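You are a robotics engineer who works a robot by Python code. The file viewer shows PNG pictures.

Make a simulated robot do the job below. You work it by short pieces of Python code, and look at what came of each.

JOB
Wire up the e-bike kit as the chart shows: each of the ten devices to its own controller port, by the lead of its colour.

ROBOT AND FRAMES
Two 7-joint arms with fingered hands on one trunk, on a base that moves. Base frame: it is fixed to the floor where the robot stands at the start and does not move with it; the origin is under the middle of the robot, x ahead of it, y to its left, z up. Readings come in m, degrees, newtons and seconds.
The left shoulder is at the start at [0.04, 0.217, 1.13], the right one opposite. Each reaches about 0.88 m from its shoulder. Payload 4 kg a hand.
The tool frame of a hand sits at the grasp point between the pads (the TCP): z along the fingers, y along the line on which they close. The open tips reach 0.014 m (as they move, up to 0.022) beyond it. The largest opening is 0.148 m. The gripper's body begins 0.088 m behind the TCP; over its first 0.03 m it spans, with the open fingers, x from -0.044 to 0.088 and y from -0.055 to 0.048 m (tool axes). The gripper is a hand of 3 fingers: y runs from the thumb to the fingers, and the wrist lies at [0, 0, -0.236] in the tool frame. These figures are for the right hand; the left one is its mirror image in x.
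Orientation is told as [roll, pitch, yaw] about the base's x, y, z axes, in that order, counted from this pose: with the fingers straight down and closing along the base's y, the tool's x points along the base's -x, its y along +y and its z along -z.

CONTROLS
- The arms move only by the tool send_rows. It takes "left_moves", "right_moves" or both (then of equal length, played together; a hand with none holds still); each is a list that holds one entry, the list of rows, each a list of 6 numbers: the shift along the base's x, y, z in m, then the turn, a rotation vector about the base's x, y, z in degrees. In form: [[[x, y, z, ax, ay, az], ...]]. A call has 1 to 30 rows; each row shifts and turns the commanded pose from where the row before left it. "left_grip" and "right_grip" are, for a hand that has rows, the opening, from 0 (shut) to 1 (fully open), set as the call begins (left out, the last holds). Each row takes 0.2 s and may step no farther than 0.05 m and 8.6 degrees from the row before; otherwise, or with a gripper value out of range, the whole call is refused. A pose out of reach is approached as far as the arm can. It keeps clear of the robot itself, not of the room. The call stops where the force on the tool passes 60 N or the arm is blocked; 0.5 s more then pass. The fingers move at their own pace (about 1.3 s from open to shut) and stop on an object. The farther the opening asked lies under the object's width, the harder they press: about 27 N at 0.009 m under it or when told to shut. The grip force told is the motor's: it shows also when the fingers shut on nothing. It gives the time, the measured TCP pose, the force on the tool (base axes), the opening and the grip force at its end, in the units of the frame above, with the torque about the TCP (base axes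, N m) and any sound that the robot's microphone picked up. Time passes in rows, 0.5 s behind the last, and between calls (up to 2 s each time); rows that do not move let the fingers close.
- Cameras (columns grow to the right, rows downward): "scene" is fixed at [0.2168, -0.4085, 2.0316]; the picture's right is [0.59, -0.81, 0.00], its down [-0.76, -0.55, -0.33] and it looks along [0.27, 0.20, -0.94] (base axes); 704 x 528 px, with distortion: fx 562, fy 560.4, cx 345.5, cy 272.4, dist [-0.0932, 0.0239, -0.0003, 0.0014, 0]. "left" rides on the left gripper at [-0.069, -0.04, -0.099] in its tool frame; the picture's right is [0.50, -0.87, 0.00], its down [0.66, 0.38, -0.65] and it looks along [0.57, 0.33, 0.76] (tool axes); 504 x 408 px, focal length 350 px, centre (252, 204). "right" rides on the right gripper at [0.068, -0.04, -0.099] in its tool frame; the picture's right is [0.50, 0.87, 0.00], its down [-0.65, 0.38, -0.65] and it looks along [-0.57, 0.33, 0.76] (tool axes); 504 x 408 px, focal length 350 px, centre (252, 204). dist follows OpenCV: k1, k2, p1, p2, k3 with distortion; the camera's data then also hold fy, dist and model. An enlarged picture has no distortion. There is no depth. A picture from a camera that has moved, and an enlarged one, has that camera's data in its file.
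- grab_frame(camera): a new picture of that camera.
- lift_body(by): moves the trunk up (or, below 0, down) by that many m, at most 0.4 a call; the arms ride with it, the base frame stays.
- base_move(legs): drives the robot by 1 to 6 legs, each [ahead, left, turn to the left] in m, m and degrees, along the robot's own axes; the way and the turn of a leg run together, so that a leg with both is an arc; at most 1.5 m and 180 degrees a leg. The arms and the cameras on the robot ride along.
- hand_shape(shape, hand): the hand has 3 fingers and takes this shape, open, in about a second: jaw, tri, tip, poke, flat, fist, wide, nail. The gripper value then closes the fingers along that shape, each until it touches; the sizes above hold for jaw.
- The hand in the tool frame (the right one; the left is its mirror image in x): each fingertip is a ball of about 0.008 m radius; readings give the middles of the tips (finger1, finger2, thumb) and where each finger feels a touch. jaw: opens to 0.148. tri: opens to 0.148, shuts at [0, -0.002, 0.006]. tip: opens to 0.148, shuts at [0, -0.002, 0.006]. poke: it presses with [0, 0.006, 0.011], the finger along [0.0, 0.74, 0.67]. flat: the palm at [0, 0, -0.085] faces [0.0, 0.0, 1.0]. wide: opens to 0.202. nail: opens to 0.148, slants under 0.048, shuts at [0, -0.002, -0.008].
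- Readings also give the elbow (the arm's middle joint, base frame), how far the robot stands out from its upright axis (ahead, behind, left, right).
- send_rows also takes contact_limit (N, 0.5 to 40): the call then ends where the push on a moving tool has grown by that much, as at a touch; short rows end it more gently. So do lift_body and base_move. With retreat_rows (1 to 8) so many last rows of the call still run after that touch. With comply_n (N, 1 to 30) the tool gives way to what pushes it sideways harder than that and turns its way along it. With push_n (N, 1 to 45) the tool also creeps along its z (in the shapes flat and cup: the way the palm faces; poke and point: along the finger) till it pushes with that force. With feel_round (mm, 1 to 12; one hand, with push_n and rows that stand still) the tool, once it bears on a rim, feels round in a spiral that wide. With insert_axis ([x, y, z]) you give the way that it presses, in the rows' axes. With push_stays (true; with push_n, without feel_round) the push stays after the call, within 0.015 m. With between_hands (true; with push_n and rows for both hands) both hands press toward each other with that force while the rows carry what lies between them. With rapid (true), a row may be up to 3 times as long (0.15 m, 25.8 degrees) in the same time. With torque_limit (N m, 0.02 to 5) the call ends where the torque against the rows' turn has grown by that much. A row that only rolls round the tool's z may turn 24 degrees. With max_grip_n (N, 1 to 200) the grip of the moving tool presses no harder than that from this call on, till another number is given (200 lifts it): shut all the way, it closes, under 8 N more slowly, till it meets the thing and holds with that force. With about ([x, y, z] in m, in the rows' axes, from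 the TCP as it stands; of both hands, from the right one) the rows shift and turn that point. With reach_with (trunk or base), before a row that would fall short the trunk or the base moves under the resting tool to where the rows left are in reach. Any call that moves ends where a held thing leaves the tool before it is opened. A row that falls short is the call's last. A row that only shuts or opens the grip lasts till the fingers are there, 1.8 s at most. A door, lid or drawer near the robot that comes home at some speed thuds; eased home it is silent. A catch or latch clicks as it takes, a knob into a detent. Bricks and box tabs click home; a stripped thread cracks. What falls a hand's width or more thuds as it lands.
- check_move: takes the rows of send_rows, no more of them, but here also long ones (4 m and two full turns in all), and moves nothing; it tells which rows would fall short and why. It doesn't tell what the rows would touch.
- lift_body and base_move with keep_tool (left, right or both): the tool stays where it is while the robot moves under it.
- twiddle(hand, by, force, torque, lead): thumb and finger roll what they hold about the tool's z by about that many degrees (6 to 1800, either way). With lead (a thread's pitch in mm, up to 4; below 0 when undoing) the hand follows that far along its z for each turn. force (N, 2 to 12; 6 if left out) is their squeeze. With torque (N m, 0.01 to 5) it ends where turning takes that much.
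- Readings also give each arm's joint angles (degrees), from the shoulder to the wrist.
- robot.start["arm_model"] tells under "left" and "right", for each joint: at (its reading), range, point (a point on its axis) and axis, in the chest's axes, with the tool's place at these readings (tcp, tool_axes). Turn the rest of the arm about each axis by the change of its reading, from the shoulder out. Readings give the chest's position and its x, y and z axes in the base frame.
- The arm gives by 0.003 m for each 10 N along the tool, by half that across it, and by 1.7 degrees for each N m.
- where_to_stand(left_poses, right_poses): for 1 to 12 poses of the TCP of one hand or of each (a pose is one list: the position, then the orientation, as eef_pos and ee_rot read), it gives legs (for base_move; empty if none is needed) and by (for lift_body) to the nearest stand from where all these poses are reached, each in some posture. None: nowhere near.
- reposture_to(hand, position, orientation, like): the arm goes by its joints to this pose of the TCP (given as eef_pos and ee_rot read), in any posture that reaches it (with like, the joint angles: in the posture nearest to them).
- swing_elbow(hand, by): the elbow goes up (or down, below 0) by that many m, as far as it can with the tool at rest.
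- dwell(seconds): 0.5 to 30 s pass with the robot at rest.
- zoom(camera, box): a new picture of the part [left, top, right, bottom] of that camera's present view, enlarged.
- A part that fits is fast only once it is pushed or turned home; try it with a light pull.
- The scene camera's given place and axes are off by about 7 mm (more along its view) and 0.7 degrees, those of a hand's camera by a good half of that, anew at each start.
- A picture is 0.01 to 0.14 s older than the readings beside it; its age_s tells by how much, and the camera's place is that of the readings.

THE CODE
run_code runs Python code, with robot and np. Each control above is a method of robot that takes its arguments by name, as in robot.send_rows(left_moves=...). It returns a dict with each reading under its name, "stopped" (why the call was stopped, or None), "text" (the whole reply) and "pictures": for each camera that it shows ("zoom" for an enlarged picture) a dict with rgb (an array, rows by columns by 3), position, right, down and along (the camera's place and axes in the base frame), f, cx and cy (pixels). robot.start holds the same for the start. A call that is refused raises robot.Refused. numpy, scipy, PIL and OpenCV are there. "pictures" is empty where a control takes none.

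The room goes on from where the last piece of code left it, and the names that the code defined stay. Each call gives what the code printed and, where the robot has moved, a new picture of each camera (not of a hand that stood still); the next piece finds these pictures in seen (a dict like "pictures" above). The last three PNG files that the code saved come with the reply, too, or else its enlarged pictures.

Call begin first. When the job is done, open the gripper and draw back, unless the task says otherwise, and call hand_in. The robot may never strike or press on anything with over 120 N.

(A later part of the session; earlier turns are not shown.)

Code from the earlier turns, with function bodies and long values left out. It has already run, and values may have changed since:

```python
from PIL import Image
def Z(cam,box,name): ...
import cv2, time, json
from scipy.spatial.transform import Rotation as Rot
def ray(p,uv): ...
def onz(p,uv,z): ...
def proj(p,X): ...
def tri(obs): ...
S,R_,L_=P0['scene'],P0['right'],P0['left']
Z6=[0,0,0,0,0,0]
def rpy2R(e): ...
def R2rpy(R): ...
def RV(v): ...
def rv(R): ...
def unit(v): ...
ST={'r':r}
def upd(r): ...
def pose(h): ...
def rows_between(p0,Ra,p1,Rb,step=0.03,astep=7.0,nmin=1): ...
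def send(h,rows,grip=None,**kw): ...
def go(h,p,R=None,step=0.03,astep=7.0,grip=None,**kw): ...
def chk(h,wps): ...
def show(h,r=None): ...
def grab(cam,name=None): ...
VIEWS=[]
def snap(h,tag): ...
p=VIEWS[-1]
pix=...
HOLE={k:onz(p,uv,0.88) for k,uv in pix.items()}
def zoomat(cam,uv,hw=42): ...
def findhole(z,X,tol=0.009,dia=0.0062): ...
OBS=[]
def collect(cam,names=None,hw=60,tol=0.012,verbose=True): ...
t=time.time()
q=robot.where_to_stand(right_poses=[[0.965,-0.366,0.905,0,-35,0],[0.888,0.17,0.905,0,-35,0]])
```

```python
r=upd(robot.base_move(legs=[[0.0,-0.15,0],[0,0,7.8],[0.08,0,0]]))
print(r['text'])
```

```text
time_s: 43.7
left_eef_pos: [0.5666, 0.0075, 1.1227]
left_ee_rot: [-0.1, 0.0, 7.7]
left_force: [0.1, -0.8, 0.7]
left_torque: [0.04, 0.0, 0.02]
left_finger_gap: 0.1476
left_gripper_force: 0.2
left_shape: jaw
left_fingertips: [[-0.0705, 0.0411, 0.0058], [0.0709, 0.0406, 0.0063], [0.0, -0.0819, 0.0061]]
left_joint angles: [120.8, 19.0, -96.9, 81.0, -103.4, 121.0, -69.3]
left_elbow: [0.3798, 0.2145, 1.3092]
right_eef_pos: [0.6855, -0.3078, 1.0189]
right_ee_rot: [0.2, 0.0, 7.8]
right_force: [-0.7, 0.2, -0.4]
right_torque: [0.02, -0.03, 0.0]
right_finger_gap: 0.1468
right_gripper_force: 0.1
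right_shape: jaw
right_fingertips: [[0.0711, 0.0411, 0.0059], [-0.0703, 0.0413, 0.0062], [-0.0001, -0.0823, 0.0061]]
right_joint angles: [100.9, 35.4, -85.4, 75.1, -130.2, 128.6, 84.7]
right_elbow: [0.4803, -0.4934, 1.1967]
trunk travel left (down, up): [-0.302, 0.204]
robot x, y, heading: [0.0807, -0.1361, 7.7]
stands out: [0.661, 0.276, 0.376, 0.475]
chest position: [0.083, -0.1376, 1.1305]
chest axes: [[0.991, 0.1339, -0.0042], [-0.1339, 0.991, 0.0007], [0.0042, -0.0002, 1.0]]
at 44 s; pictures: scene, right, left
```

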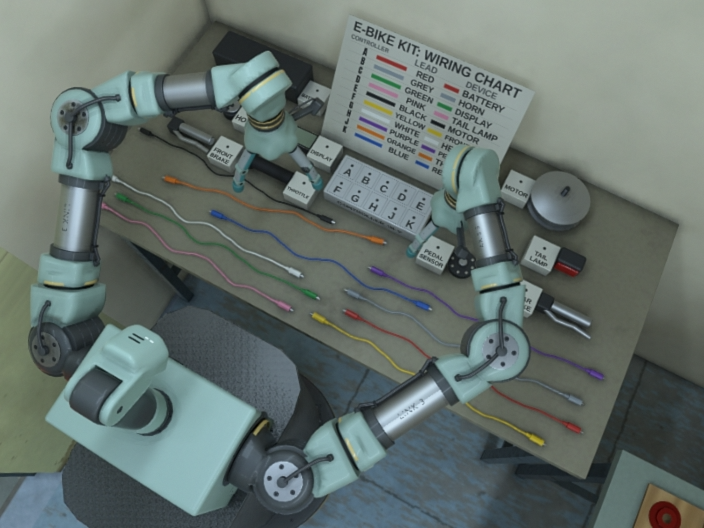

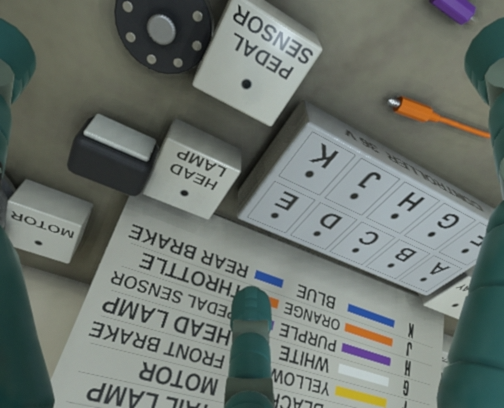

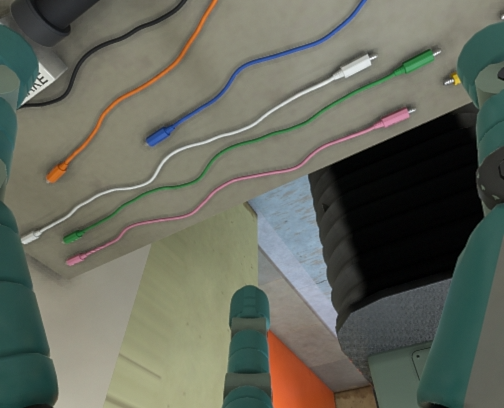

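```python
collect('right')
go('left',np.array([0.52,0.10,1.12]),rpy2R([0,0,95]));show('left')
go('left',np.array([0.50,0.17,1.10]),rpy2R([0,0,175]));show('left')
for w in [([0.66,-0.30,1.02],[0,0,-45]),([0.68,-0.40,1.02],[0,0,-70]),([0.70,-0.36,1.02],[0,10,45]),([0.68,-0.18,1.0],[0,0,-35]),([0.68,-0.10,1.0],[0,0,-85]),([0.68,-0.14,1.0],[0,-25,-30]),([0.66,-0.2,1.0],[0,0,30])]:
    c=chk('right',[(w[0],rpy2R(w[1]))])
    if 'every row' in c['text']:
        go('right',np.array(w[0]),rpy2R(w[1])); collect('right'); show('right')
    else: print(w,c['text'].split('\n')[0])
grab('scene','a.png')
```

```text
right 2 [('K', np.float64(1.35)), ('J', np.float64(1.41)), ('H', np.float64(1.56)), ('G', np.float64(1.75)), ('F', np.float64(2.03)), ('E', np.float64(1.25)), ('D', np.float64(1.31)), ('C', np.float64(1.42)), ('B', np.float64(1.6)), ('A', np.float64(1.8)), ('pedal', np.float64(1.46)), ('head', np.float64(1.31)), ('display', np.float64(2.16)), ('motor', np.float64(2.11))]
left pos [0.5198, 0.099, 1.1207] rot [0.1, -0.2, 95.1] F [0.0, 0.0, 0.0] gap 0.1476 gf 0.0 q [119.9, 35.0, -92.4, 95.5, -109.8, 127.9, 14.4] elb [0.337, 0.3008, 1.2907]
left pos [0.4975, 0.1704, 1.1005] rot [-0.2, 0.0, 174.9] F [0.6, -0.5, -0.5] gap 0.1476 gf 0.1 q [113.8, 45.9, -85.3, 100.9, -121.5, 137.6, 83.8] elb [0.3067, 0.3576, 1.2432]
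right 3 [('K', np.float64(1.73)), ('J', np.float64(2.19)), ('E', np.float64(1.63)), ('D', np.float64(2.03)), ('pedal', np.float64(1.31)), ('head', np.float64(1.3))]
right pos [0.6598, -0.3019, 1.0202] rot [-0.1, 0.2, -45.0] F [0.09, 0.52, 0.18] gap 0.1468 gf 0.0 q [97.8, 37.3, -78.8, 82.6, -136.2, 135.3, 138.8] elb [0.4756, -0.501, 1.181]
right 4 [('motor', np.float64(2.1)), ('tail', np.float64(1.38))]
right pos [0.68, -0.3998, 1.0167] rot [-0.2, -0.5, -70.2] F [0.38, -0.13, 0.17] gap 0.1468 gf 0.0 q [97.9, 45.2, -79.4, 76.5, -140.2, 136.7, 148.3] elb [0.4531, -0.5481, 1.1741]
go off by [ 0.0003 -0.0018  0.0036] 0.299300997630428
right 5 [('K', np.float64(1.26)), ('J', np.float64(1.31)), ('H', np.float64(1.39)), ('G', np.float64(1.52)), ('F', np.float64(1.66)), ('E', np.float64(1.34)), ('D', np.float64(1.37)), ('A', np.float64(1.14)), ('pedal', np.float64(1.23)), ('head', np.float64(1.45)), ('throttle', np.float64(1.73))]
right pos [0.7003, -0.3618, 1.0235] rot [0.3, 10.1, 45.1] F [-0.24, 0.13, -0.02] gap 0.1468 gf 0.0 q [109.6, 30.7, -106.4, 58.9, -121.2, 129.7, 32.0] elb [0.4785, -0.4637, 1.2332]
right 6 [('K', np.float64(1.38)), ('J', np.float64(1.31)), ('H', np.float64(1.56)), ('G', np.float64(1.94)), ('E', np.float64(1.24)), ('D', np.float64(1.27)), ('C', np.float64(1.41)), ('B', np.float64(1.71)), ('pedal', np.float64(1.82)), ('head', np.float64(1.42)), ('motor', np.float64(1.8))]
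right pos [0.681, -0.1779, 1.0013] rot [-0.1, 0.0, -34.7] F [0.3, -0.43, -0.19] gap 0.1468 gf 0.2 q [95.9, 19.7, -79.5, 69.9, -136.5, 130.3, 136.0] elb [0.5097, -0.3949, 1.1735]
right 7 [('K', np.float64(1.19)), ('J', np.float64(1.2)), ('H', np.float64(1.29)), ('G', np.float64(1.64)), ('E', np.float64(1.23)), ('D', np.float64(1.25)), ('C', np.float64(1.39)), ('B', np.float64(1.74)), ('pedal', np.float64(1.41))]
right pos [0.6816, -0.1009, 0.9998] rot [-0.4, -0.1, -84.9] F [0.29, 0.06, -0.23] gap 0.1468 gf 0.0 q [89.7, 5.9, -64.3, 58.6, -162.4, 145.5, 174.3] elb [0.5128, -0.309, 1.1439]
go off by [-0.0033 -0.0006 -0.0023] 0.4408575661451047
right 8 [('K', np.float64(1.62)), ('J', np.float64(1.56)), ('H', np.float64(1.69)), ('G', np.float64(2.06)), ('E', np.float64(1.35)), ('D', np.float64(1.33)), ('C', np.float64(1.43)), ('B', np.float64(1.68)), ('head', np.float64(1.56)), ('motor', np.float64(1.42))]
right pos [0.677, -0.1407, 0.9978] rot [0.3, -24.7, -30.4] F [0.07, -0.07, -0.08] gap 0.1468 gf 0.1 q [99.3, 14.6, -88.7, 86.5, -150.3, 127.1, 151.9] elb [0.5118, -0.3665, 1.1911]
right 9 [('K', np.float64(1.69)), ('J', np.float64(1.39)), ('H', np.float64(1.31)), ('G', np.float64(1.3)), ('F', np.float64(1.37)), ('E', np.float64(1.69)), ('D', np.float64(1.42)), ('C', np.float64(1.35)), ('B', np.float64(1.31)), ('A', np.float64(1.4)), ('throttle', np.float64(1.5)), ('display', np.float64(1.45))]
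right pos [0.6599, -0.2003, 1.0] rot [0.3, -0.1, 29.7] F [-0.07, -0.02, -0.17] gap 0.1468 gf 0.0 q [101.7, 25.6, -90.0, 78.9, -121.1, 119.1, 81.5] elb [0.4983, -0.4317, 1.2012]
at 73 s; pictures: scene, right, left, a.png
```

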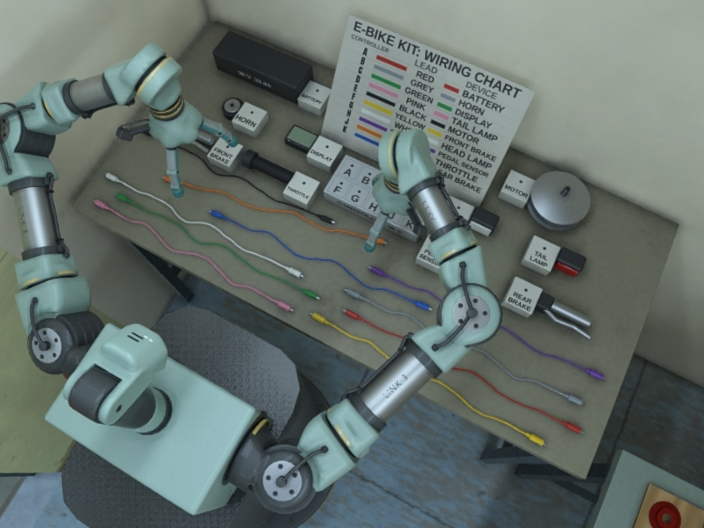

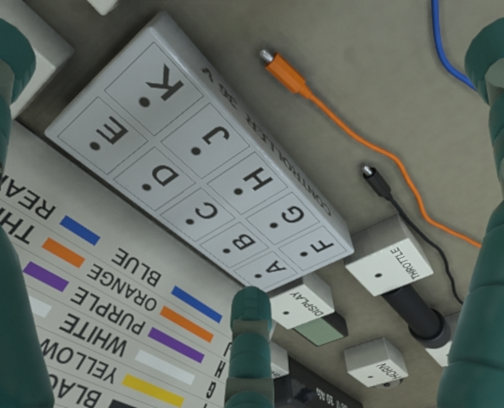

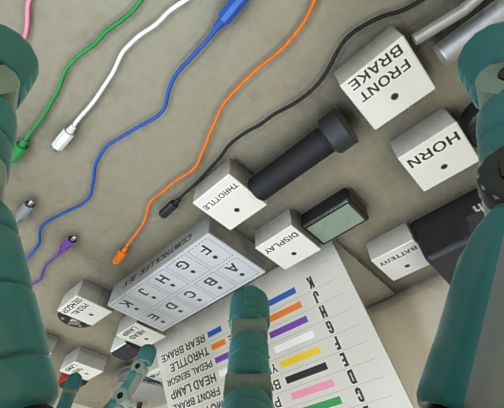

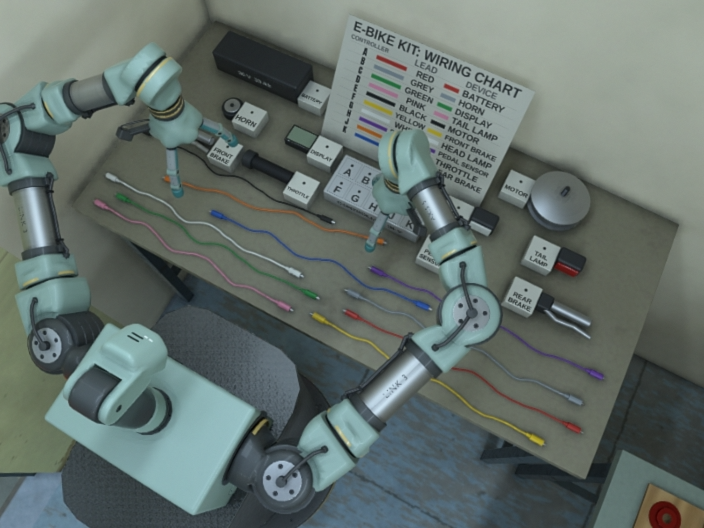

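```python
from scipy.optimize import least_squares
CAL={c:np.zeros(6) for c in ['right','left','scene']}
def fix(p,cam,c=None):
    c=CAL[cam] if c is None else c
    M=np.c_[p['right'],p['down'],p['along']]
    U,_,Vt=np.linalg.svd(M);M=U@Vt
    q=dict(p); q['position']=np.array(p['position'])+M@c[:3]
    M2=M@Rot.from_rotvec(c[3:]).as_matrix()
    q['right'],q['down'],q['along']=M2.T
    return q
def bundle(pervw=True,verbose=True):
    names=sorted({o['k'] for o in OBS}); cams=['right','left','scene']
    vids=sorted({o['vid'] for o in OBS if o['cam']!='scene'})
    def unpack(x):
        C={c:x[6*i:6*i+6] for i,c in enumerate(cams)}
        Hh={k:x[18+3*i:21+3*i] for i,k in enumerate(names)}
        b=18+3*len(names)
        V={v:x[b+6*i:b+6*i+6] for i,v in enumerate(vids)}
        return C,Hh,V
    def res(x,raw=False):
        C,Hh,V=unpack(x); out=[]
        for o in OBS:
            c=C[o['cam']]+(V[o['vid']] if o['cam']!='scene' else 0)
            z=fix(o['z'],o['cam'],c)
            out+=list((proj(z,Hh[o['k']])-o['uv'])/z['f']/0.0006)
        if raw: return np.array(out)
        for c in cams: out+=list(C[c]/np.r_[[0.007]*3,[0.012]*3])
        for v in vids: out+=list(V[v]/np.r_[[0.0005]*3,[0.002]*3])
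        for k in names: out+=list((Hh[k]-HOLE[k])/0.05)
        return np.array(out)
    x0=np.r_[np.concatenate([CAL[c] for c in cams]),np.concatenate([HOLE[k] for k in names]),np.zeros(6*len(vids))]
    s=least_squares(res,x0,loss='soft_l1',x_scale=0.001,max_nfev=25)
    C,Hh,V=unpack(s.x)
    for c in cams: CAL[c]=C[c].copy()
    for k in names: HOLE[k]=Hh[k].copy()
    e=res(s.x,True).reshape(-1,2); en=np.linalg.norm(e,axis=1)
    if verbose:
        print('rms',np.sqrt((en**2).mean()),'outl',[(OBS[i]['vid'],OBS[i]['k'],round(en[i],1)) for i in np.where(en>3)[0]])
        for c in cams: print(c,CAL[c][:3]*1000,np.degrees(CAL[c][3:]))
        for v in vids: print(v,np.round(V[v][:3]*1000,1),np.round(np.degrees(V[v][3:]),2))
        for k in names: print(k,HOLE[k],sum(o['k']==k for o in OBS))
    return en
t=time.time();en=bundle();print(time.time()-t)
```

```text
rms 0.8196685415584406 outl [(4, 'tail', np.float64(6.2)), (5, 'A', np.float64(3.3))]
right [2.4981 0.2022 4.1359] [-0.1798 -0.3329 -0.1651]
left [0. 0. 0.] [-0. -0. -0.]
scene [ 0.  0. -0.] [ 0. -0.  0.]
1 [ 0.2 -0.4 -0.4] [-0.01 -0.01 -0.06]
2 [-2.4  0.3  1.4] [-0.07 -0.08 -0.07]
3 [ 0.3  0.  -0.1] [-0.01  0.    0.02]
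4 [-0.6  0.6  0.4] [-0.07 -0.1   0.02]
5 [-3.7 -0.2 -0.6] [-0.02 -0.09 -0.02]
6 [1.9 0.3 0.7] [-0.04  0.06 -0.  ]
7 [ 2.8 -3.5 -2.9] [0.12 0.02 0.01]
8 [ 3.6 -2.  -0.5] [0.06 0.06 0.  ]
9 [-0.7  1.   2.4] [-0.05 -0.06 -0.02]
A [ 0.7583 -0.0183  0.8822] 4
B [ 0.7643 -0.0662  0.8832] 6
C [ 0.7708 -0.1127  0.8831] 6
D [ 0.7774 -0.1593  0.883 ] 8
E [ 0.784  -0.2058  0.883 ] 8
F [ 0.7053 -0.0265  0.8829] 4
G [ 0.7116 -0.0736  0.8832] 7
H [ 0.7182 -0.1202  0.8832] 7
J [ 0.7247 -0.1667  0.8831] 8
K [ 0.7313 -0.2133  0.883 ] 8
display [0.7678 0.0623 0.8773] 3
head [ 0.8164 -0.2818  0.8766] 6
motor [ 0.963  -0.3646  0.8761] 4
pedal [ 0.7049 -0.2974  0.8768] 6
tail [ 0.8459 -0.4949  0.8751] 1
throttle [0.6567 0.0474 0.8768] 3
12.37364673614502
at 73 s; pictures: none, as the robot has not moved
```

```python
def pnp(vid,rotfree=True):
    ob=[o for o in OBS if o['vid']==vid]; cam=ob[0]['cam']
    def res(c):
        out=[]
        for o in ob:
            z=fix(o['z'],cam,CAL[cam]+c); out+=list((proj(z,HOLE[o['k']])-o['uv'])/z['f']/0.0006)
        return np.r_[out,c[:3]/0.01,c[3:]/(0.01 if rotfree else 0.001)]
    s=least_squares(res,np.zeros(6),x_scale=0.001,loss='soft_l1')
    p=VIEWS[vid]; a=fix(p,cam); b=fix(p,cam,CAL[cam]+s.x)
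    return b['position'],b['position']-a['position'],rv(np.c_[b['right'],b['down'],b['along']]@np.c_[a['right'],a['down'],a['along']].T),np.sqrt((s.fun[:-6]**2).mean())
for v in range(1,10):
    if v!=4: print(v,VIEWS[v]['pose'][0],*[np.round(x,4) for x in pnp(v)[1:]])
for i,d in enumerate([[0,0,0.02],[0,0.02,0],[-0.02,0,0],[0,0,-0.02],[0,-0.02,0]]):
    d=np.r_[d,0,0,0]
    send('right',[list(d),list(-d)])
    collect('right',list('ABCDEFGHJK')+['throttle'],verbose=False)
    a=pnp(len(VIEWS)-1)
    print(ST['r']['right_eef_pos'],ST['r']['right_ee_rot'],VIEWS[-1]['position'],'true',*[np.round(x,4) for x in a])
```

```text
1 [ 0.5796 -0.2504  1.0182] [-0.0009 -0.0002 -0.0003] [-0.0222 -0.1178  0.0366] 0.3313
2 [ 0.6865 -0.3077  1.0167] [ 0.0024 -0.0012 -0.0009] [-0.0356 -0.1267  0.0047] 0.1692
3 [ 0.6598 -0.3019  1.0202] [0.0001 0.0002 0.0003] [ 0.0384  0.0305 -0.0128] 0.0588
5 [ 0.7003 -0.3618  1.0235] [ 0.0033 -0.0015  0.    ] [ 0.0092 -0.1252 -0.0269] 0.7452
6 [ 0.681  -0.1779  1.0013] [ 0.001   0.0019 -0.0002] [ 0.011  -0.0164  0.0277] 0.1268
7 [ 0.6816 -0.1009  0.9998] [0.0002 0.0054 0.0002] [ 0.1241  0.1835 -0.0084] 0.0563
8 [ 0.677  -0.1407  0.9978] [-0.0013  0.0032 -0.0023] [0.045  0.0379 0.0402] 0.1074
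9 [ 0.6599 -0.2003  1.    ] [ 0.0021  0.0017 -0.0012] [ 0.029 -0.023 -0.006] 0.1445
[0.6595, -0.2004, 1.0] [0.3, -0.1, 29.7] [ 0.6188 -0.2689  1.0989] true [ 0.62   -0.2636  1.0947] [ 0.002   0.0016 -0.0012] [ 0.045  -0.0546 -0.008 ] 0.1648
[0.6591, -0.1997, 0.9991] [0.1, 0.1, 29.8] [ 0.619  -0.2679  1.0989] true [ 0.6202 -0.2637  1.0953] [ 0.0019  0.0005 -0.0006] [ 0.0032 -0.1455  0.0131] 0.1522
[0.6607, -0.2006, 0.998] [0.1, 0.1, 29.8] [ 0.6195 -0.2692  1.0979] true [ 0.6209 -0.264   1.0934] [ 0.0021  0.0015 -0.0015] [ 0.012  -0.0933  0.0522] 0.1472
[0.6603, -0.1996, 0.9994] [0.1, 0.1, 29.8] [ 0.6193 -0.2668  1.0979] true [ 0.6213 -0.2622  1.0941] [ 0.0028  0.0009 -0.0008] [ 0.0573 -0.1737  0.0045] 0.1408
[0.6605, -0.2, 1.0006] [0.1, 0.1, 29.8] [ 0.6219 -0.2679  1.0991] true [ 0.622  -0.2622  1.0947] [ 0.0008  0.002  -0.0014] [ 0.1017 -0.1935  0.0413] 0.1438
at 80 s; pictures: scene, 228_zoom.png, 229_zoom.png, 230_zoom.png
```

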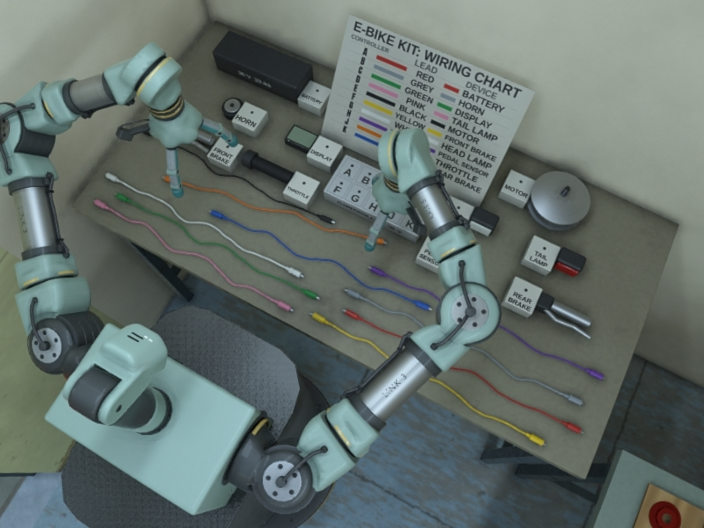

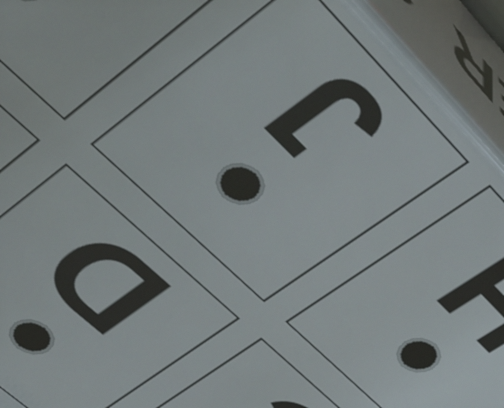

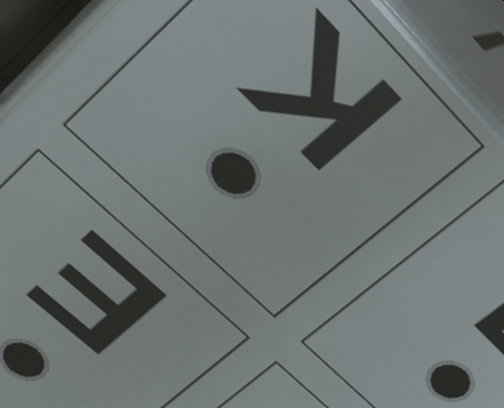

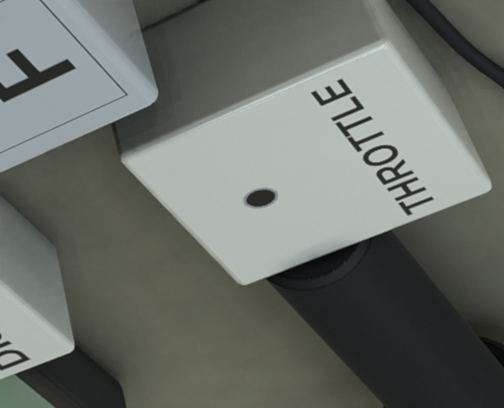

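```python
OBS[:]=[o for o in OBS if (o['vid'],o['k']) not in [(4,'tail'),(5,'A')]]
def bundle(verbose=True):
    names=sorted({o['k'] for o in OBS}); cams=['right','left','scene']
    vids=sorted({o['vid'] for o in OBS if o['cam']!='scene'})
    ci=np.array([cams.index(o['cam']) for o in OBS]); ni=np.array([names.index(o['k']) for o in OBS])
    vi=np.array([vids.index(o['vid']) if o['cam']!='scene' else len(vids) for o in OBS])
    Ms=Rot.from_matrix(np.array([np.c_[o['z']['right'],o['z']['down'],o['z']['along']] for o in OBS])).as_matrix()
    Ps=np.array([o['z']['position'] for o in OBS]); xy=np.array([(o['uv']-[o['z']['cx'],o['z']['cy']])/o['z']['f'] for o in OBS])
    H0=np.array([HOLE[k] for k in names]); nb=18+3*len(names); w=np.ones(len(OBS))
    def res(x,raw=False):
        C=x[:18].reshape(3,6);Hh=x[18:nb].reshape(-1,3);V=x[nb:].reshape(-1,6)
        c=C[ci]+np.vstack([V,np.zeros(6)])[vi]
        Xc=np.einsum('nji,nj->ni',Ms,Hh[ni]-Ps)-c[:,:3]
        Xc=Rot.from_rotvec(-c[:,3:]).apply(Xc)
        e=(Xc[:,:2]/Xc[:,2:]-xy)/0.0004
        if raw: return e
        return np.r_[(e*w[:,None]).ravel(),(C/np.r_[[0.007]*3,[0.012]*3]).ravel(),(V/np.r_[[0.0007]*3,[0.0012]*3]).ravel(),((Hh-H0)/0.05).ravel()]
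    x=np.r_[np.concatenate([CAL[c] for c in cams]),H0.ravel(),np.zeros(6*len(vids))]
    for it in range(3):
        x=least_squares(res,x,x_scale=0.001,method='lm').x
        en=np.linalg.norm(res(x,True),axis=1); w=1/np.sqrt(1+(en/2)**2)
    for i,c in enumerate(cams): CAL[c]=x[6*i:6*i+6].copy()
    for i,k in enumerate(names): HOLE[k]=x[18+3*i:21+3*i].copy()
    if verbose:
        print('rms',np.sqrt((en**2).mean()),'outl',[(OBS[i]['vid'],OBS[i]['k'],round(en[i],1)) for i in np.where(en>3)[0]])
        for c in cams: print(c,CAL[c][:3]*1000,np.degrees(CAL[c][3:]))
        V=x[nb:].reshape(-1,6)
        for v,d in zip(vids,V): print(v,np.round(d[:3]*1000,1),np.round(np.degrees(d[3:]),2))
        for k in names: print(k,HOLE[k],sum(o['k']==k for o in OBS))
def findhole(z,X,tol=0.009,dia=0.0068):
    g=cv2.GaussianBlur(cv2.cvtColor(z['rgb'],cv2.COLOR_RGB2GRAY),(0,0),1.0).astype(float)
    c=proj(z,X); dep=(X-z['position'])@z['along']; s=z['f']/dep
    H,W=g.shape
    if not(0<c[0]<W and 0<c[1]<H): return None
    Rr=int((tol+dia)*s)
    sub=g[max(0,int(c[1])-Rr):int(c[1])+Rr,max(0,int(c[0])-Rr):int(c[0])+Rr]
    hi=np.percentile(sub,75); lo=np.percentile(sub,0.5)
    if hi-lo<30: return None
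    m=(g<(hi+lo)/2).astype(np.uint8)
    n,lab,st,ce=cv2.connectedComponentsWithStats(m)
    best=None
    d=(X-z['position'])/dep; A0=np.pi/4*(dia*s)**2*abs(d[2])
    for i in range(1,n):
        if not 0.7*A0<st[i,4]<1.45*A0: continue
        if np.linalg.norm(ce[i]-c)>tol*s: continue
        x,y,w,h=st[i,:4]
        if x==0 or y==0 or x+w>=W or y+h>=H: continue
        ys,xs=np.nonzero(lab==i); C=np.cov(np.c_[xs,ys].T)
        fill=st[i,4]/(4*np.pi*np.sqrt(np.linalg.det(C)))
        if fill<0.97: continue
        e=np.linalg.norm(ce[i]-c)
        if best is None or e<best[0]: best=(e,ce[i]+0.5,float(st[i,4]/A0))
    return best
def collect(cam,names=None,hw=60,tol=0.012,verbose=True):
    if cam!='scene': upd(robot.dwell(seconds=0.5))
    p=grab(cam); got=[]; zs=[]
    H,W=p['rgb'].shape[:2]
    vid=len(VIEWS); p['hand']=cam; VIEWS.append(p)
    if cam!='scene': p['pose']=pose(cam)
    pf=fix(p,cam)
    for k in (names or HOLE):
        X=HOLE[k]
        if (X-p['position'])@p['along']<0.05: continue
        c=proj(pf,X)
        if not(10<c[0]<W-10 and 10<c[1]<H-10): continue
        z=None
        for zz in zs:
            cc=proj(fix(zz,cam),X)
            if 60<cc[0]<W-60 and 60<cc[1]<H-60: z=zz
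        if z is None: z=zoomat(cam,c,hw); zs.append(z)
        b=findhole(fix(z,cam),X,tol)
        if b is None: continue
        zc={a:v for a,v in z.items() if a!='rgb'}
        OBS.append(dict(cam=cam,vid=vid,k=k,z=zc,uv=b[1])); got.append((k,round(b[2],2)))
    if verbose: print(cam,vid,got)
    return p
pl=grab('left')
HOLE['front']=onz(pl,(394,96),0.877);HOLE['horn']=onz(pl,(444,166),0.877);HOLE['battery']=onz(pl,(407,266),0.877)
print(HOLE['front'],HOLE['horn'],HOLE['battery'],onz(pl,(237,209),0.877))
for w in [([0.62,-0.42,1.0],[0,0,-30]),([0.66,-0.50,1.0],[0,0,20]),([0.45,-0.42,1.08],[0,0,-20])]:
    go('right',np.array(w[0]),rpy2R(w[1])); collect('right',tol=0.02)
collect('left',tol=0.015)
for w in [([0.58,0.12,1.02],[0,0,200]),([0.64,0.04,1.0],[0,0,240]),([0.64,0.0,1.02],[0,-20,170]),([0.62,-0.06,1.0],[0,0,140]),([0.45,0.02,1.12],[0,0,170])]:
    Rr=Rot.from_euler('y',w[1][1],degrees=True).as_matrix()@rpy2R([0,0,w[1][2]])
    c=chk('left',[(w[0],Rr)])
    if 'every row' in c['text']:
        go('left',np.array(w[0]),Rr); collect('left',tol=0.015); show('left')
    else: print(w,c['text'].split('\n')[0])
collect('scene',hw=58,tol=0.016)
bundle()
grab('scene','a.png')
```

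```text
[0.6276 0.2492 0.877 ] [0.739  0.2654 0.877 ] [0.8859 0.1724 0.877 ] [0.6562 0.0389 0.877 ]
right 15 [('pedal', 0.98), ('head', 1.01), ('motor', 1.03), ('tail', 0.97), ('rear', 1.07)]
right 16 [('K', 0.95), ('J', 0.96), ('H', 0.95), ('G', 0.9), ('E', 0.98), ('D', 0.95), ('C', 0.96), ('B', 0.94), ('A', 0.93), ('pedal', 0.97), ('head', 0.97), ('motor', 0.96), ('tail', 0.96), ('rear', 1.04)]
right 17 [('K', 0.97), ('J', 0.95), ('H', 0.95), ('E', 0.97), ('D', 0.93), ('C', 0.94), ('B', 0.94), ('pedal', 1.02), ('head', 0.99), ('tail', 0.92), ('rear', 1.02)]
left 18 [('K', 0.94), ('J', 0.93), ('H', 0.93), ('G', 0.92), ('F', 0.93), ('E', 0.92), ('D', 0.93), ('C', 0.91), ('B', 0.94), ('A', 0.95), ('pedal', 0.95), ('head', 0.85), ('throttle', 0.96), ('display', 0.97), ('tail', 0.72), ('battery', 1.04), ('front', 1.04), ('horn', 1.03)]
left 19 [('H', 0.97), ('G', 0.96), ('F', 0.97), ('C', 0.98), ('B', 0.98), ('A', 0.98), ('throttle', 0.99), ('display', 1.0), ('battery', 1.04), ('front', 1.08), ('horn', 1.07)]
left pos [0.5807, 0.1187, 1.0213] rot [0.3, -0.2, -160.2] F [0.2, 0.4, -0.01] gap 0.1476 gf 0.0 q [99.2, 34.0, -80.8, 89.1, -130.0, 131.0, 111.1] elb [0.3754, 0.305, 1.1867]
left 20 [('F', 1.04), ('A', 1.02), ('throttle', 1.04), ('display', 1.07), ('horn', 1.06)]
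left pos [0.639, 0.0405, 0.9986] rot [-0.1, 0.1, -119.6] F [-0.38, 0.03, -0.16] gap 0.1476 gf 0.1 q [94.2, 18.3, -76.6, 72.6, -139.9, 133.0, 148.3] elb [0.4289, 0.2164, 1.1635]
left 21 [('K', 0.95), ('J', 0.97), ('H', 0.96), ('G', 0.95), ('F', 0.95), ('E', 0.96), ('D', 0.97), ('C', 0.96), ('B', 0.95), ('A', 0.95), ('pedal', 0.98), ('head', 0.89), ('display', 1.0), ('tail', 0.71)]
left pos [0.6401, 0.0009, 1.0187] rot [-3.7, 19.6, 169.3] F [0.02, 0.18, 0.3] gap 0.1476 gf 0.0 q [97.8, 21.9, -80.3, 94.1, -137.8, 114.3, 105.7] elb [0.4165, 0.2347, 1.1839]
left 22 [('K', 0.94), ('J', 0.95), ('H', 0.96), ('G', 0.96), ('F', 0.98), ('E', 0.93), ('D', 0.97), ('C', 0.96), ('B', 0.95), ('head', 1.0), ('tail', 0.82), ('rear', 0.87)]
left pos [0.6203, -0.0617, 1.0018] rot [0.0, 0.2, 140.1] F [-0.26, -0.4, 0.09] gap 0.1476 gf 0.0 q [101.3, 8.6, -87.9, 72.8, -120.9, 118.9, 67.1] elb [0.4406, 0.1576, 1.2]
left 23 [('K', 0.96), ('J', 0.96), ('H', 0.96), ('G', 0.95), ('F', 0.96), ('E', 0.96), ('D', 0.94), ('C', 0.95), ('B', 0.97), ('A', 0.97), ('pedal', 0.98), ('throttle', 1.0), ('display', 0.98), ('tail', 0.77), ('rear', 0.93)]
left pos [0.4506, 0.0225, 1.1185] rot [-0.1, 0.2, 170.0] F [-0.21, 0.22, -0.08] gap 0.1476 gf 0.1 q [110.8, 29.0, -72.9, 109.7, -115.5, 138.2, 107.5] elb [0.3748, 0.2782, 1.2579]
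scene 24 [('K', 0.97), ('J', 0.99), ('H', 0.98), ('G', 0.96), ('F', 0.96), ('E', 0.98), ('D', 0.99), ('C', 0.98), ('B', 0.99), ('A', 0.95), ('pedal', 1.03), ('head', 1.02), ('display', 0.97), ('motor', 1.02), ('tail', 1.04), ('rear', 1.04), ('battery', 0.99), ('horn', 0.95)]
rms 0.17719213750097831 outl []
right [1.2936 2.2243 2.3713] [-0.149  -0.4552 -0.2007]
left [1.4758 0.7718 1.0521] [-0.2816 -0.4237 -0.1556]
scene [ 3.6708 -0.4322 -3.7725] [-0.3229 -0.5537 -0.1785]
1 [-0.   0.  -0.3] [-0.03 -0.02 -0.04]
2 [-0.6  0.1  0.5] [-0.    0.   -0.03]
3 [ 0.3  0.4 -0.6] [-0.01  0.02  0.02]
4 [ 0.1  0.5 -0.1] [-0.03  0.01  0.02]
5 [ 0.4 -0.1 -0.4] [-0.01  0.02  0.  ]
6 [-0.1  0.7 -0. ] [-0.01 -0.02 -0.01]
7 [-0.1  0.  -0.2] [ 0.01 -0.03  0.01]
8 [-0.3 -1.1  0.4] [ 0.04  0.02 -0.03]
9 [0.2 0.  0.6] [0.02 0.03 0.03]
10 [0.2 0.  0.4] [0.01 0.02 0.03]
11 [-0.4 -0.2 -0.6] [ 0.02 -0.01 -0.03]
12 [ 0.1 -0.1  0.6] [ 0.03  0.03 -0.04]
13 [-0.9  0.3 -0. ] [-0.01 -0.03 -0.02]
14 [1.2 0.1 0.4] [-0.02  0.04 -0.02]
15 [ 0.6 -0.6 -0.6] [0.03 0.03 0.03]
16 [-0.6 -0.1 -0.2] [-0.02 -0.09  0.06]
17 [-0.   0.2  0.2] [-0.02 -0.01  0.01]
18 [-0.3 -0.   0.1] [-0.05  0.05 -0.06]
19 [0.7 1.  0.1] [-0.    0.04  0.07]
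20 [ 0.4 -0.2 -0.7] [ 0.01 -0.01 -0.01]
21 [-0.6  0.   0.1] [ 0.   -0.06  0.04]
22 [ 0.1 -0.6 -0.1] [-0.   -0.02 -0.  ]
23 [-0.3 -0.2  0.6] [ 0.04 -0.01 -0.04]
A [ 0.7542 -0.0269  0.8908] 15
B [ 0.7606 -0.0724  0.8908] 19
C [ 0.7669 -0.118   0.8908] 19
D [ 0.7733 -0.1636  0.8908] 20
E [ 0.7797 -0.2091  0.8909] 20
F [ 0.7027 -0.0341  0.8909] 16
G [ 0.709  -0.0796  0.8909] 19
H [ 0.7154 -0.1252  0.8909] 20
J [ 0.7218 -0.1708  0.8909] 20
K [ 0.7282 -0.2163  0.8909] 20
battery [0.8791 0.1702 0.8846] 3
display [0.7642 0.0533 0.8848] 9
front [0.6263 0.246  0.8845] 2
head [ 0.8113 -0.2835  0.8849] 13
horn [0.7352 0.2612 0.8845] 4
motor [ 0.9538 -0.3645  0.8848] 7
pedal [ 0.7023 -0.2987  0.885 ] 13
rear [ 0.7315 -0.5067  0.885 ] 6
tail [ 0.8404 -0.4915  0.8849] 8
throttle [0.6552 0.0381 0.8849] 12
at 103 s; pictures: scene, right, left, a.png
```

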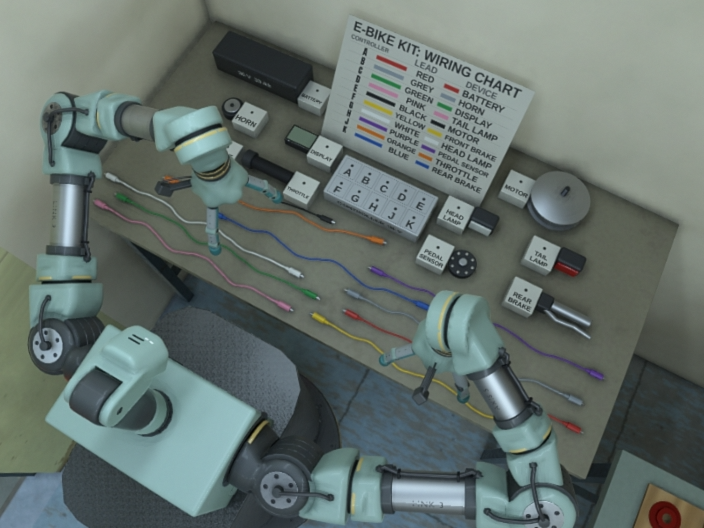

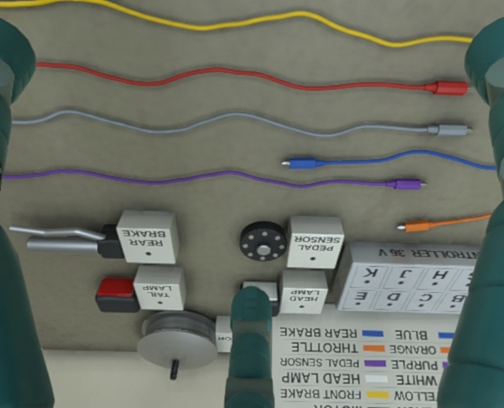

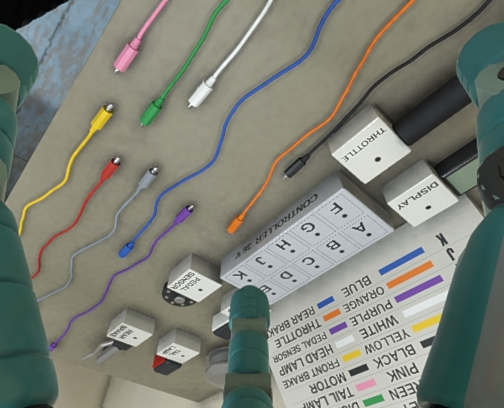

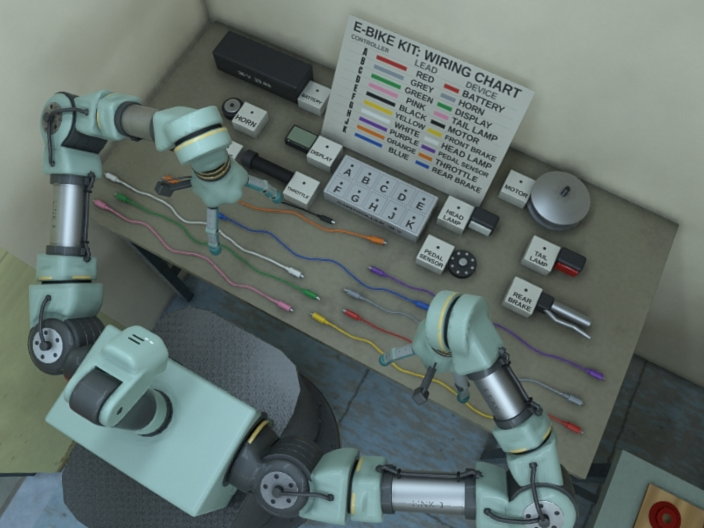

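```python
def look(cam,X,hw=42,name=None):
    p=fix(grab(cam),cam); z=fix(zoomat(cam,proj(p,X),hw),cam)
    if name: Image.fromarray(z['rgb']).save(name)
    return z
Sf=fix(S,'scene')
X=onz(Sf,(352,314),0.858); print(X)
go('right',X+np.array([-0.01,0,0.075]),rpy2R([0,0,8]))
za=look('right',X,70,'a.png')
go('right',X+np.array([-0.01,0,0.075]),rpy2R([0,0,-80]))
zb=look('right',X,70,'b.png')
zc=look('left',X,42,'c.png')
```

```text
[ 0.4738 -0.2304  0.858 ]
go off by [0.0023 0.0058 0.0003] 0.44721341386100133
go off by [ 0.0048 -0.0002  0.0005] 22.502455255595493
at 108 s; pictures: scene, right, a.png, b.png, c.png
```

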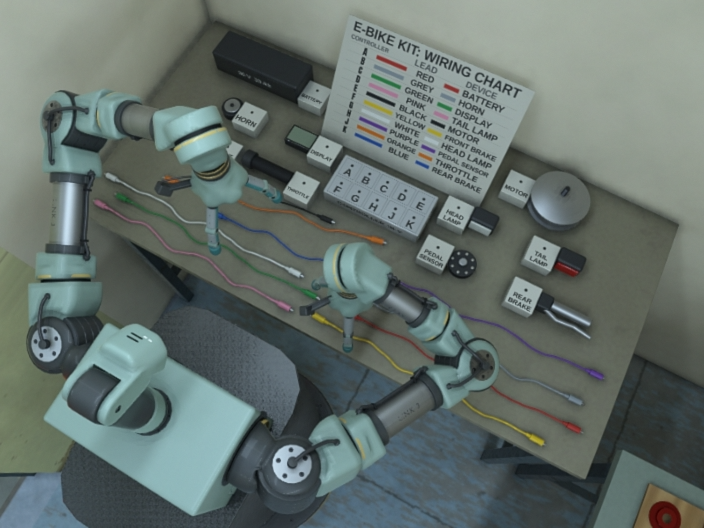

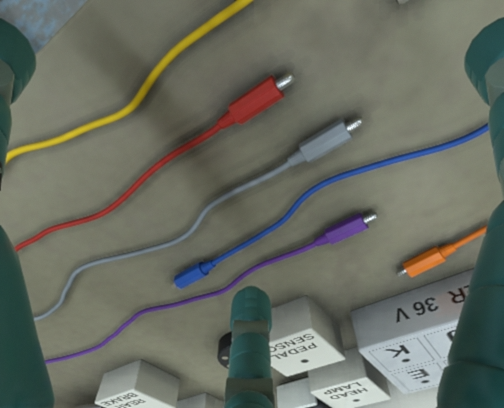

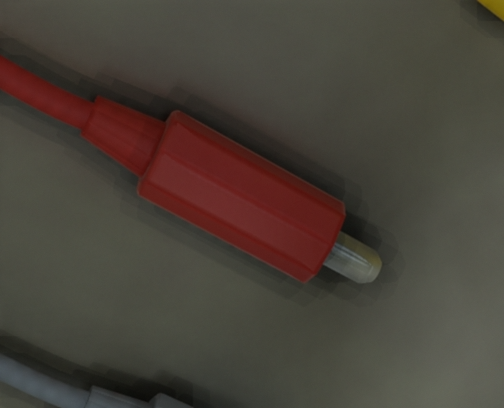

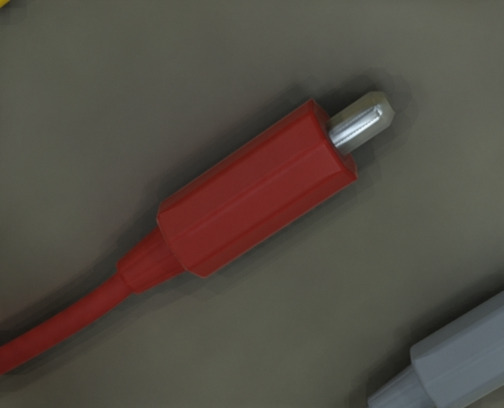

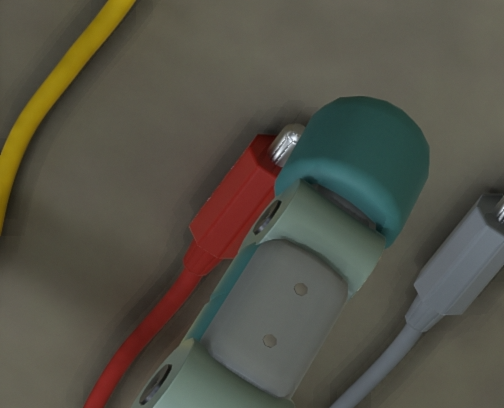

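```python
show('right')
tip,e=tri([(za,(377,270)),(zb,(386,103))]);print(tip,e)
be,e=tri([(za,(90,114)),(zb,(125,277))]);print(be,e,np.linalg.norm(tip-be))
def plugpts(c,a,W=0.013,L=0.028,pin=0.010,pd=0.0055,boot=0.011,roll=0,up=(0,0,1)):
    # c = middle of the body, a = direction of the pin
    a=unit(a); s=unit(np.cross(up,a)); t=np.cross(a,s)
    ang=np.radians(22.5+45*np.arange(8)+roll); ring=np.cos(ang)[:,None]*s+np.sin(ang)[:,None]*t
    Rr=W/2/np.cos(np.pi/8)
    return dict(front=c+a*L/2+Rr*ring,back=c-a*L/2+Rr*ring,pin0=c+a*L/2+pd/2*ring,pin1=c+a*(L/2+pin-0.0015)+pd/2*ring,tip=c+a*(L/2+pin)+pd/4*ring,boot0=c-a*L/2+0.0045*ring,boot1=c-a*(L/2+boot)+0.003*ring)
def redmask(z):
    im=z['rgb'].astype(int); return (im[...,0]-im[...,1]>25)
from scipy.spatial import ConvexHull
def hulldist(pts2,q):
    h=ConvexHull(pts2); return (q@h.equations[:,:2].T+h.equations[:,2]).max(axis=1)
def contour(z):
    m=redmask(z).astype(np.uint8); cs,_=cv2.findContours(m,cv2.RETR_EXTERNAL,cv2.CHAIN_APPROX_NONE)
    return max(cs,key=len)[:,0,:].astype(float)+0.5
ca=contour(za);ca=ca[(ca[:,0]>172)&(ca[:,0]<320)|((ca[:,0]>136)&(ca[:,1]>180)&(ca[:,0]<320))]
cb=contour(zb);cb=cb[((cb[:,0]>192)&(cb[:,0]<318))|((cb[:,0]>155)&(cb[:,1]<222)&(cb[:,0]<318))|((cb[:,0]>=318)&(cb[:,1]>160))]
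def res(x):
    P=plugpts(x[:3],[np.cos(x[3]),np.sin(x[3]),0],x[4],x[5]); pts=np.r_[P['front'],P['back']]
    return np.r_[hulldist(np.array([proj(za,X) for X in pts]),ca),hulldist(np.array([proj(zb,X) for X in pts]),cb)]+0.5
a=tip-be
s=least_squares(res,np.r_[(tip+be)/2,np.arctan2(a[1],a[0]),0.013,0.028],x_scale=0.001,loss='soft_l1');print(s.x,np.abs(s.fun).mean())
x=s.x;a=np.array([np.cos(x[3]),np.sin(x[3]),0]);print('tip',(tip-x[:3])@a,'boot',(be-x[:3])@a)
def drawplug(z,P,name=None,img=None,col=(0,255,255)):
    im=z['rgb'].copy() if img is None else img
    f=lambda X:tuple(np.round((proj(z,X)-0.5)*8).astype(int).tolist())
    for k,v in P.items():
        for i in range(8): cv2.line(im,f(v[i]),f(v[(i+1)%8]),col,1,cv2.LINE_AA,3)
    if name: Image.fromarray(im).save(name)
    return im
P=plugpts(x[:3],a,x[4],x[5],pin=(tip-x[:3])@a-x[5]/2,boot=-(be-x[:3])@a-x[5]/2)
drawplug(za,P,'a.png');drawplug(zb,P,'b.png');
```

```text
right pos [0.4686, -0.2306, 0.9335] rot [-0.1, 0.3, -57.5] F [0.7, 0.1, 0.0] gap 0.1468 gf 0.1 q [70.1, 32.4, -56.2, 129.3, -162.5, 162.9, 174.0] elb [0.4761, -0.4781, 1.0407]
[ 0.4721 -0.2073  0.8522] [0.0005, 0.0005]
[ 0.4786 -0.2551  0.8522] [0.0007, 0.0007] 0.04826123333734335
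[ 0.4649 -0.2306  0.8791  1.7097  0.0104  0.036 ] 0.7371994709561607
tip 0.02206324907031007 boot -0.026197739389648818
at 108 s; pictures: a.png, b.png
```

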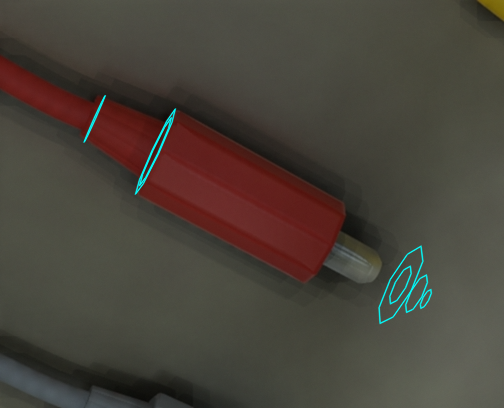

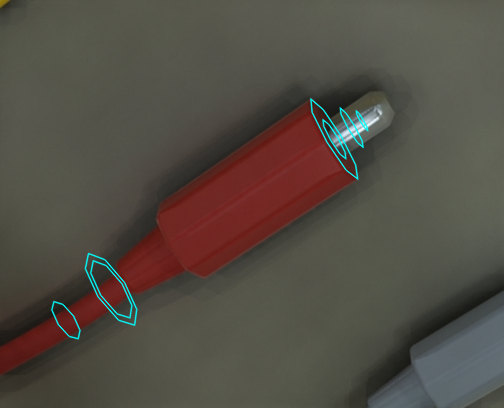

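```python
ca=contour(za);ca=ca[(ca[:,0]>172)&((ca[:,1]<225)|(ca[:,0]<318))|((ca[:,0]>136)&(ca[:,1]>180)&(ca[:,0]<318))]
def res(x):
    P=plugpts(np.r_[x[:2],0.852],[np.cos(x[2]),np.sin(x[2]),0],x[3],x[4]); pts=np.r_[P['front'],P['back']]
    return np.r_[hulldist(np.array([proj(za,X) for X in pts]),ca),hulldist(np.array([proj(zb,X) for X in pts]),cb)]+0.5
s=least_squares(res,np.r_[((tip+be)/2)[:2],1.707,0.013,0.026],x_scale=0.001,loss='soft_l1');print(s.x,np.abs(s.fun).mean())
x=s.x;c=np.r_[x[:2],0.852];a=np.array([np.cos(x[2]),np.sin(x[2]),0]);print('tip',(tip-c)@a,'boot',(be-c)@a)
P=plugpts(c,a,x[3],x[4],pin=(tip-c)@a-x[4]/2,boot=-(be-c)@a-x[4]/2)
drawplug(za,P,'a.png');drawplug(zb,P,'b.png');
# kinematics
AM=robot.start['arm_model']
def chest(r=None):
    r=r or ST['r']; A=np.array(r['chest axes']).T; U,_,Vt=np.linalg.svd(A); return np.array(r['chest position']),U@Vt
def fk(h,q,ch=None):
    m=AM[h]; cp,cR=ch or chest(); R=cR.copy(); t=cp.copy(); pts=[];axs=[]
    for i in range(7):
        a=unit(m['axis'][i]); p=np.array(m['point'][i])
        pts.append(R@p+t);axs.append(R@a)
        th=np.radians(q[i]-m['at'][i]); K=np.array([[0,-a[2],a[1]],[a[2],0,-a[0]],[-a[1],a[0],0]])
        Ri=np.eye(3)+np.sin(th)*K+(1-np.cos(th))*K@K
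        t=t+R@(p-Ri@p); R=R@Ri
    return R@np.array(m['tcp'])+t,R@np.array(m['tool_axes']).T,np.array(pts),np.array(axs)
for h in ['right','left']:
    p,R,pts,_=fk(h,ST['r'][h+'_joint angles']); print(p-pose(h)[0],rv(R@pose(h)[1].T),pts[3]-ST['r'][h+'_elbow'])
TH=np.radians(8.0); UU=np.array([np.cos(TH),np.sin(TH),0]); VV=np.array([-np.sin(TH),np.cos(TH),0]); ZZ=np.array([0,0,1.])
ZT=0.8455
for uv in [(75,208),(213,20),(678,224),(585,478)]:
    X=onz(Sf,uv,ZT);print(X,X@UU,X@VV)
```

```text
[ 0.4759 -0.2305  1.7165  0.0124  0.0286] 3.5985745180086854
tip 0.02352320401035763 boot -0.0247356250902658
[-0.0033  0.0003  0.0021] [-0.0473 -0.2683 -0.0067] [ 0.0011  0.0005 -0.0001]
[-0.0035 -0.0001  0.0022] [-0.0434 -0.1925 -0.0286] [ 0.0037 -0.0014 -0.0006]
[0.2955 0.4632 0.8455] 0.35708999619992227 0.41761471048355353
[0.9244 0.5681 0.8455] 0.9944850852339271 0.4339401085141442
[ 1.108  -0.725   0.8455] 0.9963515837269354 -0.8721946789785208
[ 0.4743 -0.8147  0.8455] 0.35631616743670336 -0.8727824341598299
at 108 s; pictures: a.png, b.png
```

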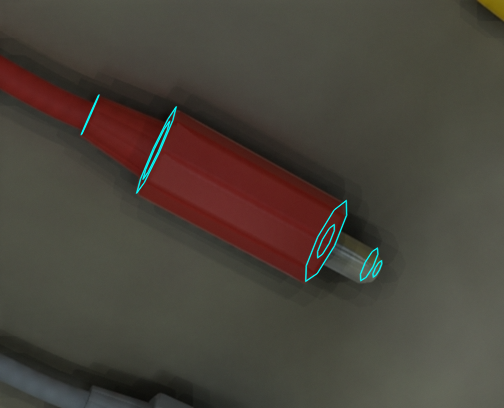

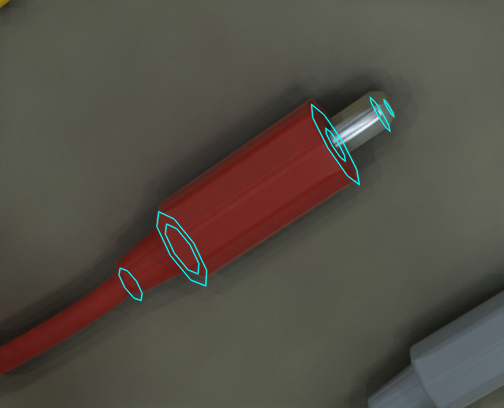

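```python
def T(u,v,z=ZT): return u*UU+v*VV+z*ZZ
def toT(X): X=np.array(X); return np.array([X@UU,X@VV,X[2]])
def projN(p,X):
    X=np.array(X,float)-p['position']; d=X@p['along']
    x=X@p['right']/d; y=X@p['down']/d
    if p.get('dist') is not None:
        k1,k2,p1,p2,k3=p['dist']; r2=x*x+y*y; s=1+k1*r2+k2*r2*r2+k3*r2**3
        x,y=x*s+2*p1*x*y+p2*(r2+2*x*x), y*s+p1*(r2+2*y*y)+2*p2*x*y
        return np.stack([p['cx']+p['f']*x,p['cy']+p['fy']*y],-1),d
    return np.stack([p['cx']+p['f']*x,p['cy']+p['f']*y],-1),d
def ortho(ps,ur=(0.33,1.01),vr=(-0.9,0.46),z=0.85,res=0.001,name=None,grid=0.1):
    us=ur[1]-(np.arange(int((ur[1]-ur[0])/res))+0.5)*res; vs=vr[1]-(np.arange(int((vr[1]-vr[0])/res))+0.5)*res
    X=us[:,None,None]*UU+vs[None,:,None]*VV+z*ZZ
    out=np.zeros(X.shape[:2]+(3,),np.uint8)
    for p in ps:
        uv,d=projN(p,X); H,W=p['rgb'].shape[:2]
        im=cv2.remap(p['rgb'],(uv[...,0]-0.5).astype(np.float32),(uv[...,1]-0.5).astype(np.float32),cv2.INTER_CUBIC)
        m=(uv[...,0]>2)&(uv[...,0]<W-2)&(uv[...,1]>2)&(uv[...,1]<H-2)&(d>0)
        out[m]=im[m]
    if grid:
        for u in np.arange(np.ceil(ur[0]/grid)*grid,ur[1],grid):
            y=int((ur[1]-u)/res); cv2.putText(out,f'{u:.2f}',(0,y+4),0,0.4,(255,255,0),1)
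            for v in np.arange(np.ceil(vr[0]/grid)*grid,vr[1],grid): cv2.drawMarker(out,(int((vr[1]-v)/res),y),(0,255,255),cv2.MARKER_CROSS,5,1)
        for v in np.arange(np.ceil(vr[0]/grid)*grid,vr[1],grid): cv2.putText(out,f'{v:.2f}',(int((vr[1]-v)/res)-14,12),0,0.4,(255,255,0),1)
    if name: Image.fromarray(out).save(name)
    return out
def top(name='top.png',**kw):
    ps=[fix(grab('scene'),'scene')]
    for b in [[60,20,330,222],[60,170,330,372],[290,80,560,282],[270,230,540,432],[430,140,700,342],[420,290,690,492]]:
        ps.append(fix(robot.zoom(camera='scene',box=b)['pictures']['zoom'],'scene'))
    return ortho(ps,name=name,**kw)
go('right',np.array([0.50,-0.40,1.10]),rpy2R([0,0,0]))
go('right',np.array([0.25,-0.55,1.10]),rpy2R([0,0,-20]));show('right')
top()
for k in HOLE: print(k,toT(HOLE[k]))
PAIR={'red':('A','battery'),'grey':('B','horn'),'green':('C','display'),'pink':('D','tail'),'black':('E','motor'),'yellow':('F','front'),'white':('G','head'),'purple':('H','pedal'),'orange':('J','throttle'),'blue':('K','rear')}
for c,(a,b) in PAIR.items(): print(c,a,b,round(np.linalg.norm(HOLE[a]-HOLE[b]),3))
```

```text
go off by [ 0.0859  0.0558 -0.001 ] 7.201474176073861
right pos [0.3359, -0.4942, 1.099] rot [0.1, -0.1, -12.8] F [-0.7, -0.6, 0.0] gap 0.1468 gf 0.2 q [166.1, 86.1, -116.7, 136.0, -123.6, 165.4, 94.7] elb [0.2205, -0.7037, 1.1849]
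K [ 0.691  -0.3156  0.8909]
J [ 0.691  -0.2696  0.8909]
H [ 0.691  -0.2236  0.8909]
G [ 0.6911 -0.1775  0.8909]
F [ 0.6911 -0.1315  0.8909]
E [ 0.743  -0.3156  0.8909]
D [ 0.743  -0.2696  0.8908]
C [ 0.7431 -0.2236  0.8908]
B [ 0.7431 -0.1776  0.8908]
A [ 0.7431 -0.1316  0.8908]
pedal [ 0.6539 -0.3936  0.885 ]
head [ 0.7639 -0.3936  0.8849]
throttle [ 0.6542 -0.0535  0.8849]
display [ 0.7641 -0.0536  0.8848]
motor [ 0.8938 -0.4937  0.8848]
tail [ 0.7638 -0.6037  0.8849]
rear [ 0.6539 -0.6036  0.885 ]
battery [0.8942 0.0462 0.8846]
front [0.6544 0.1564 0.8845]
horn [0.7644 0.1563 0.8845]
red A battery 0.233
grey B horn 0.335
green C display 0.171
pink D tail 0.335
black E motor 0.233
yellow F front 0.29
white G head 0.228
purple H pedal 0.174
orange J throttle 0.219
blue K rear 0.29
at 113 s; pictures: scene, right, top.png
```

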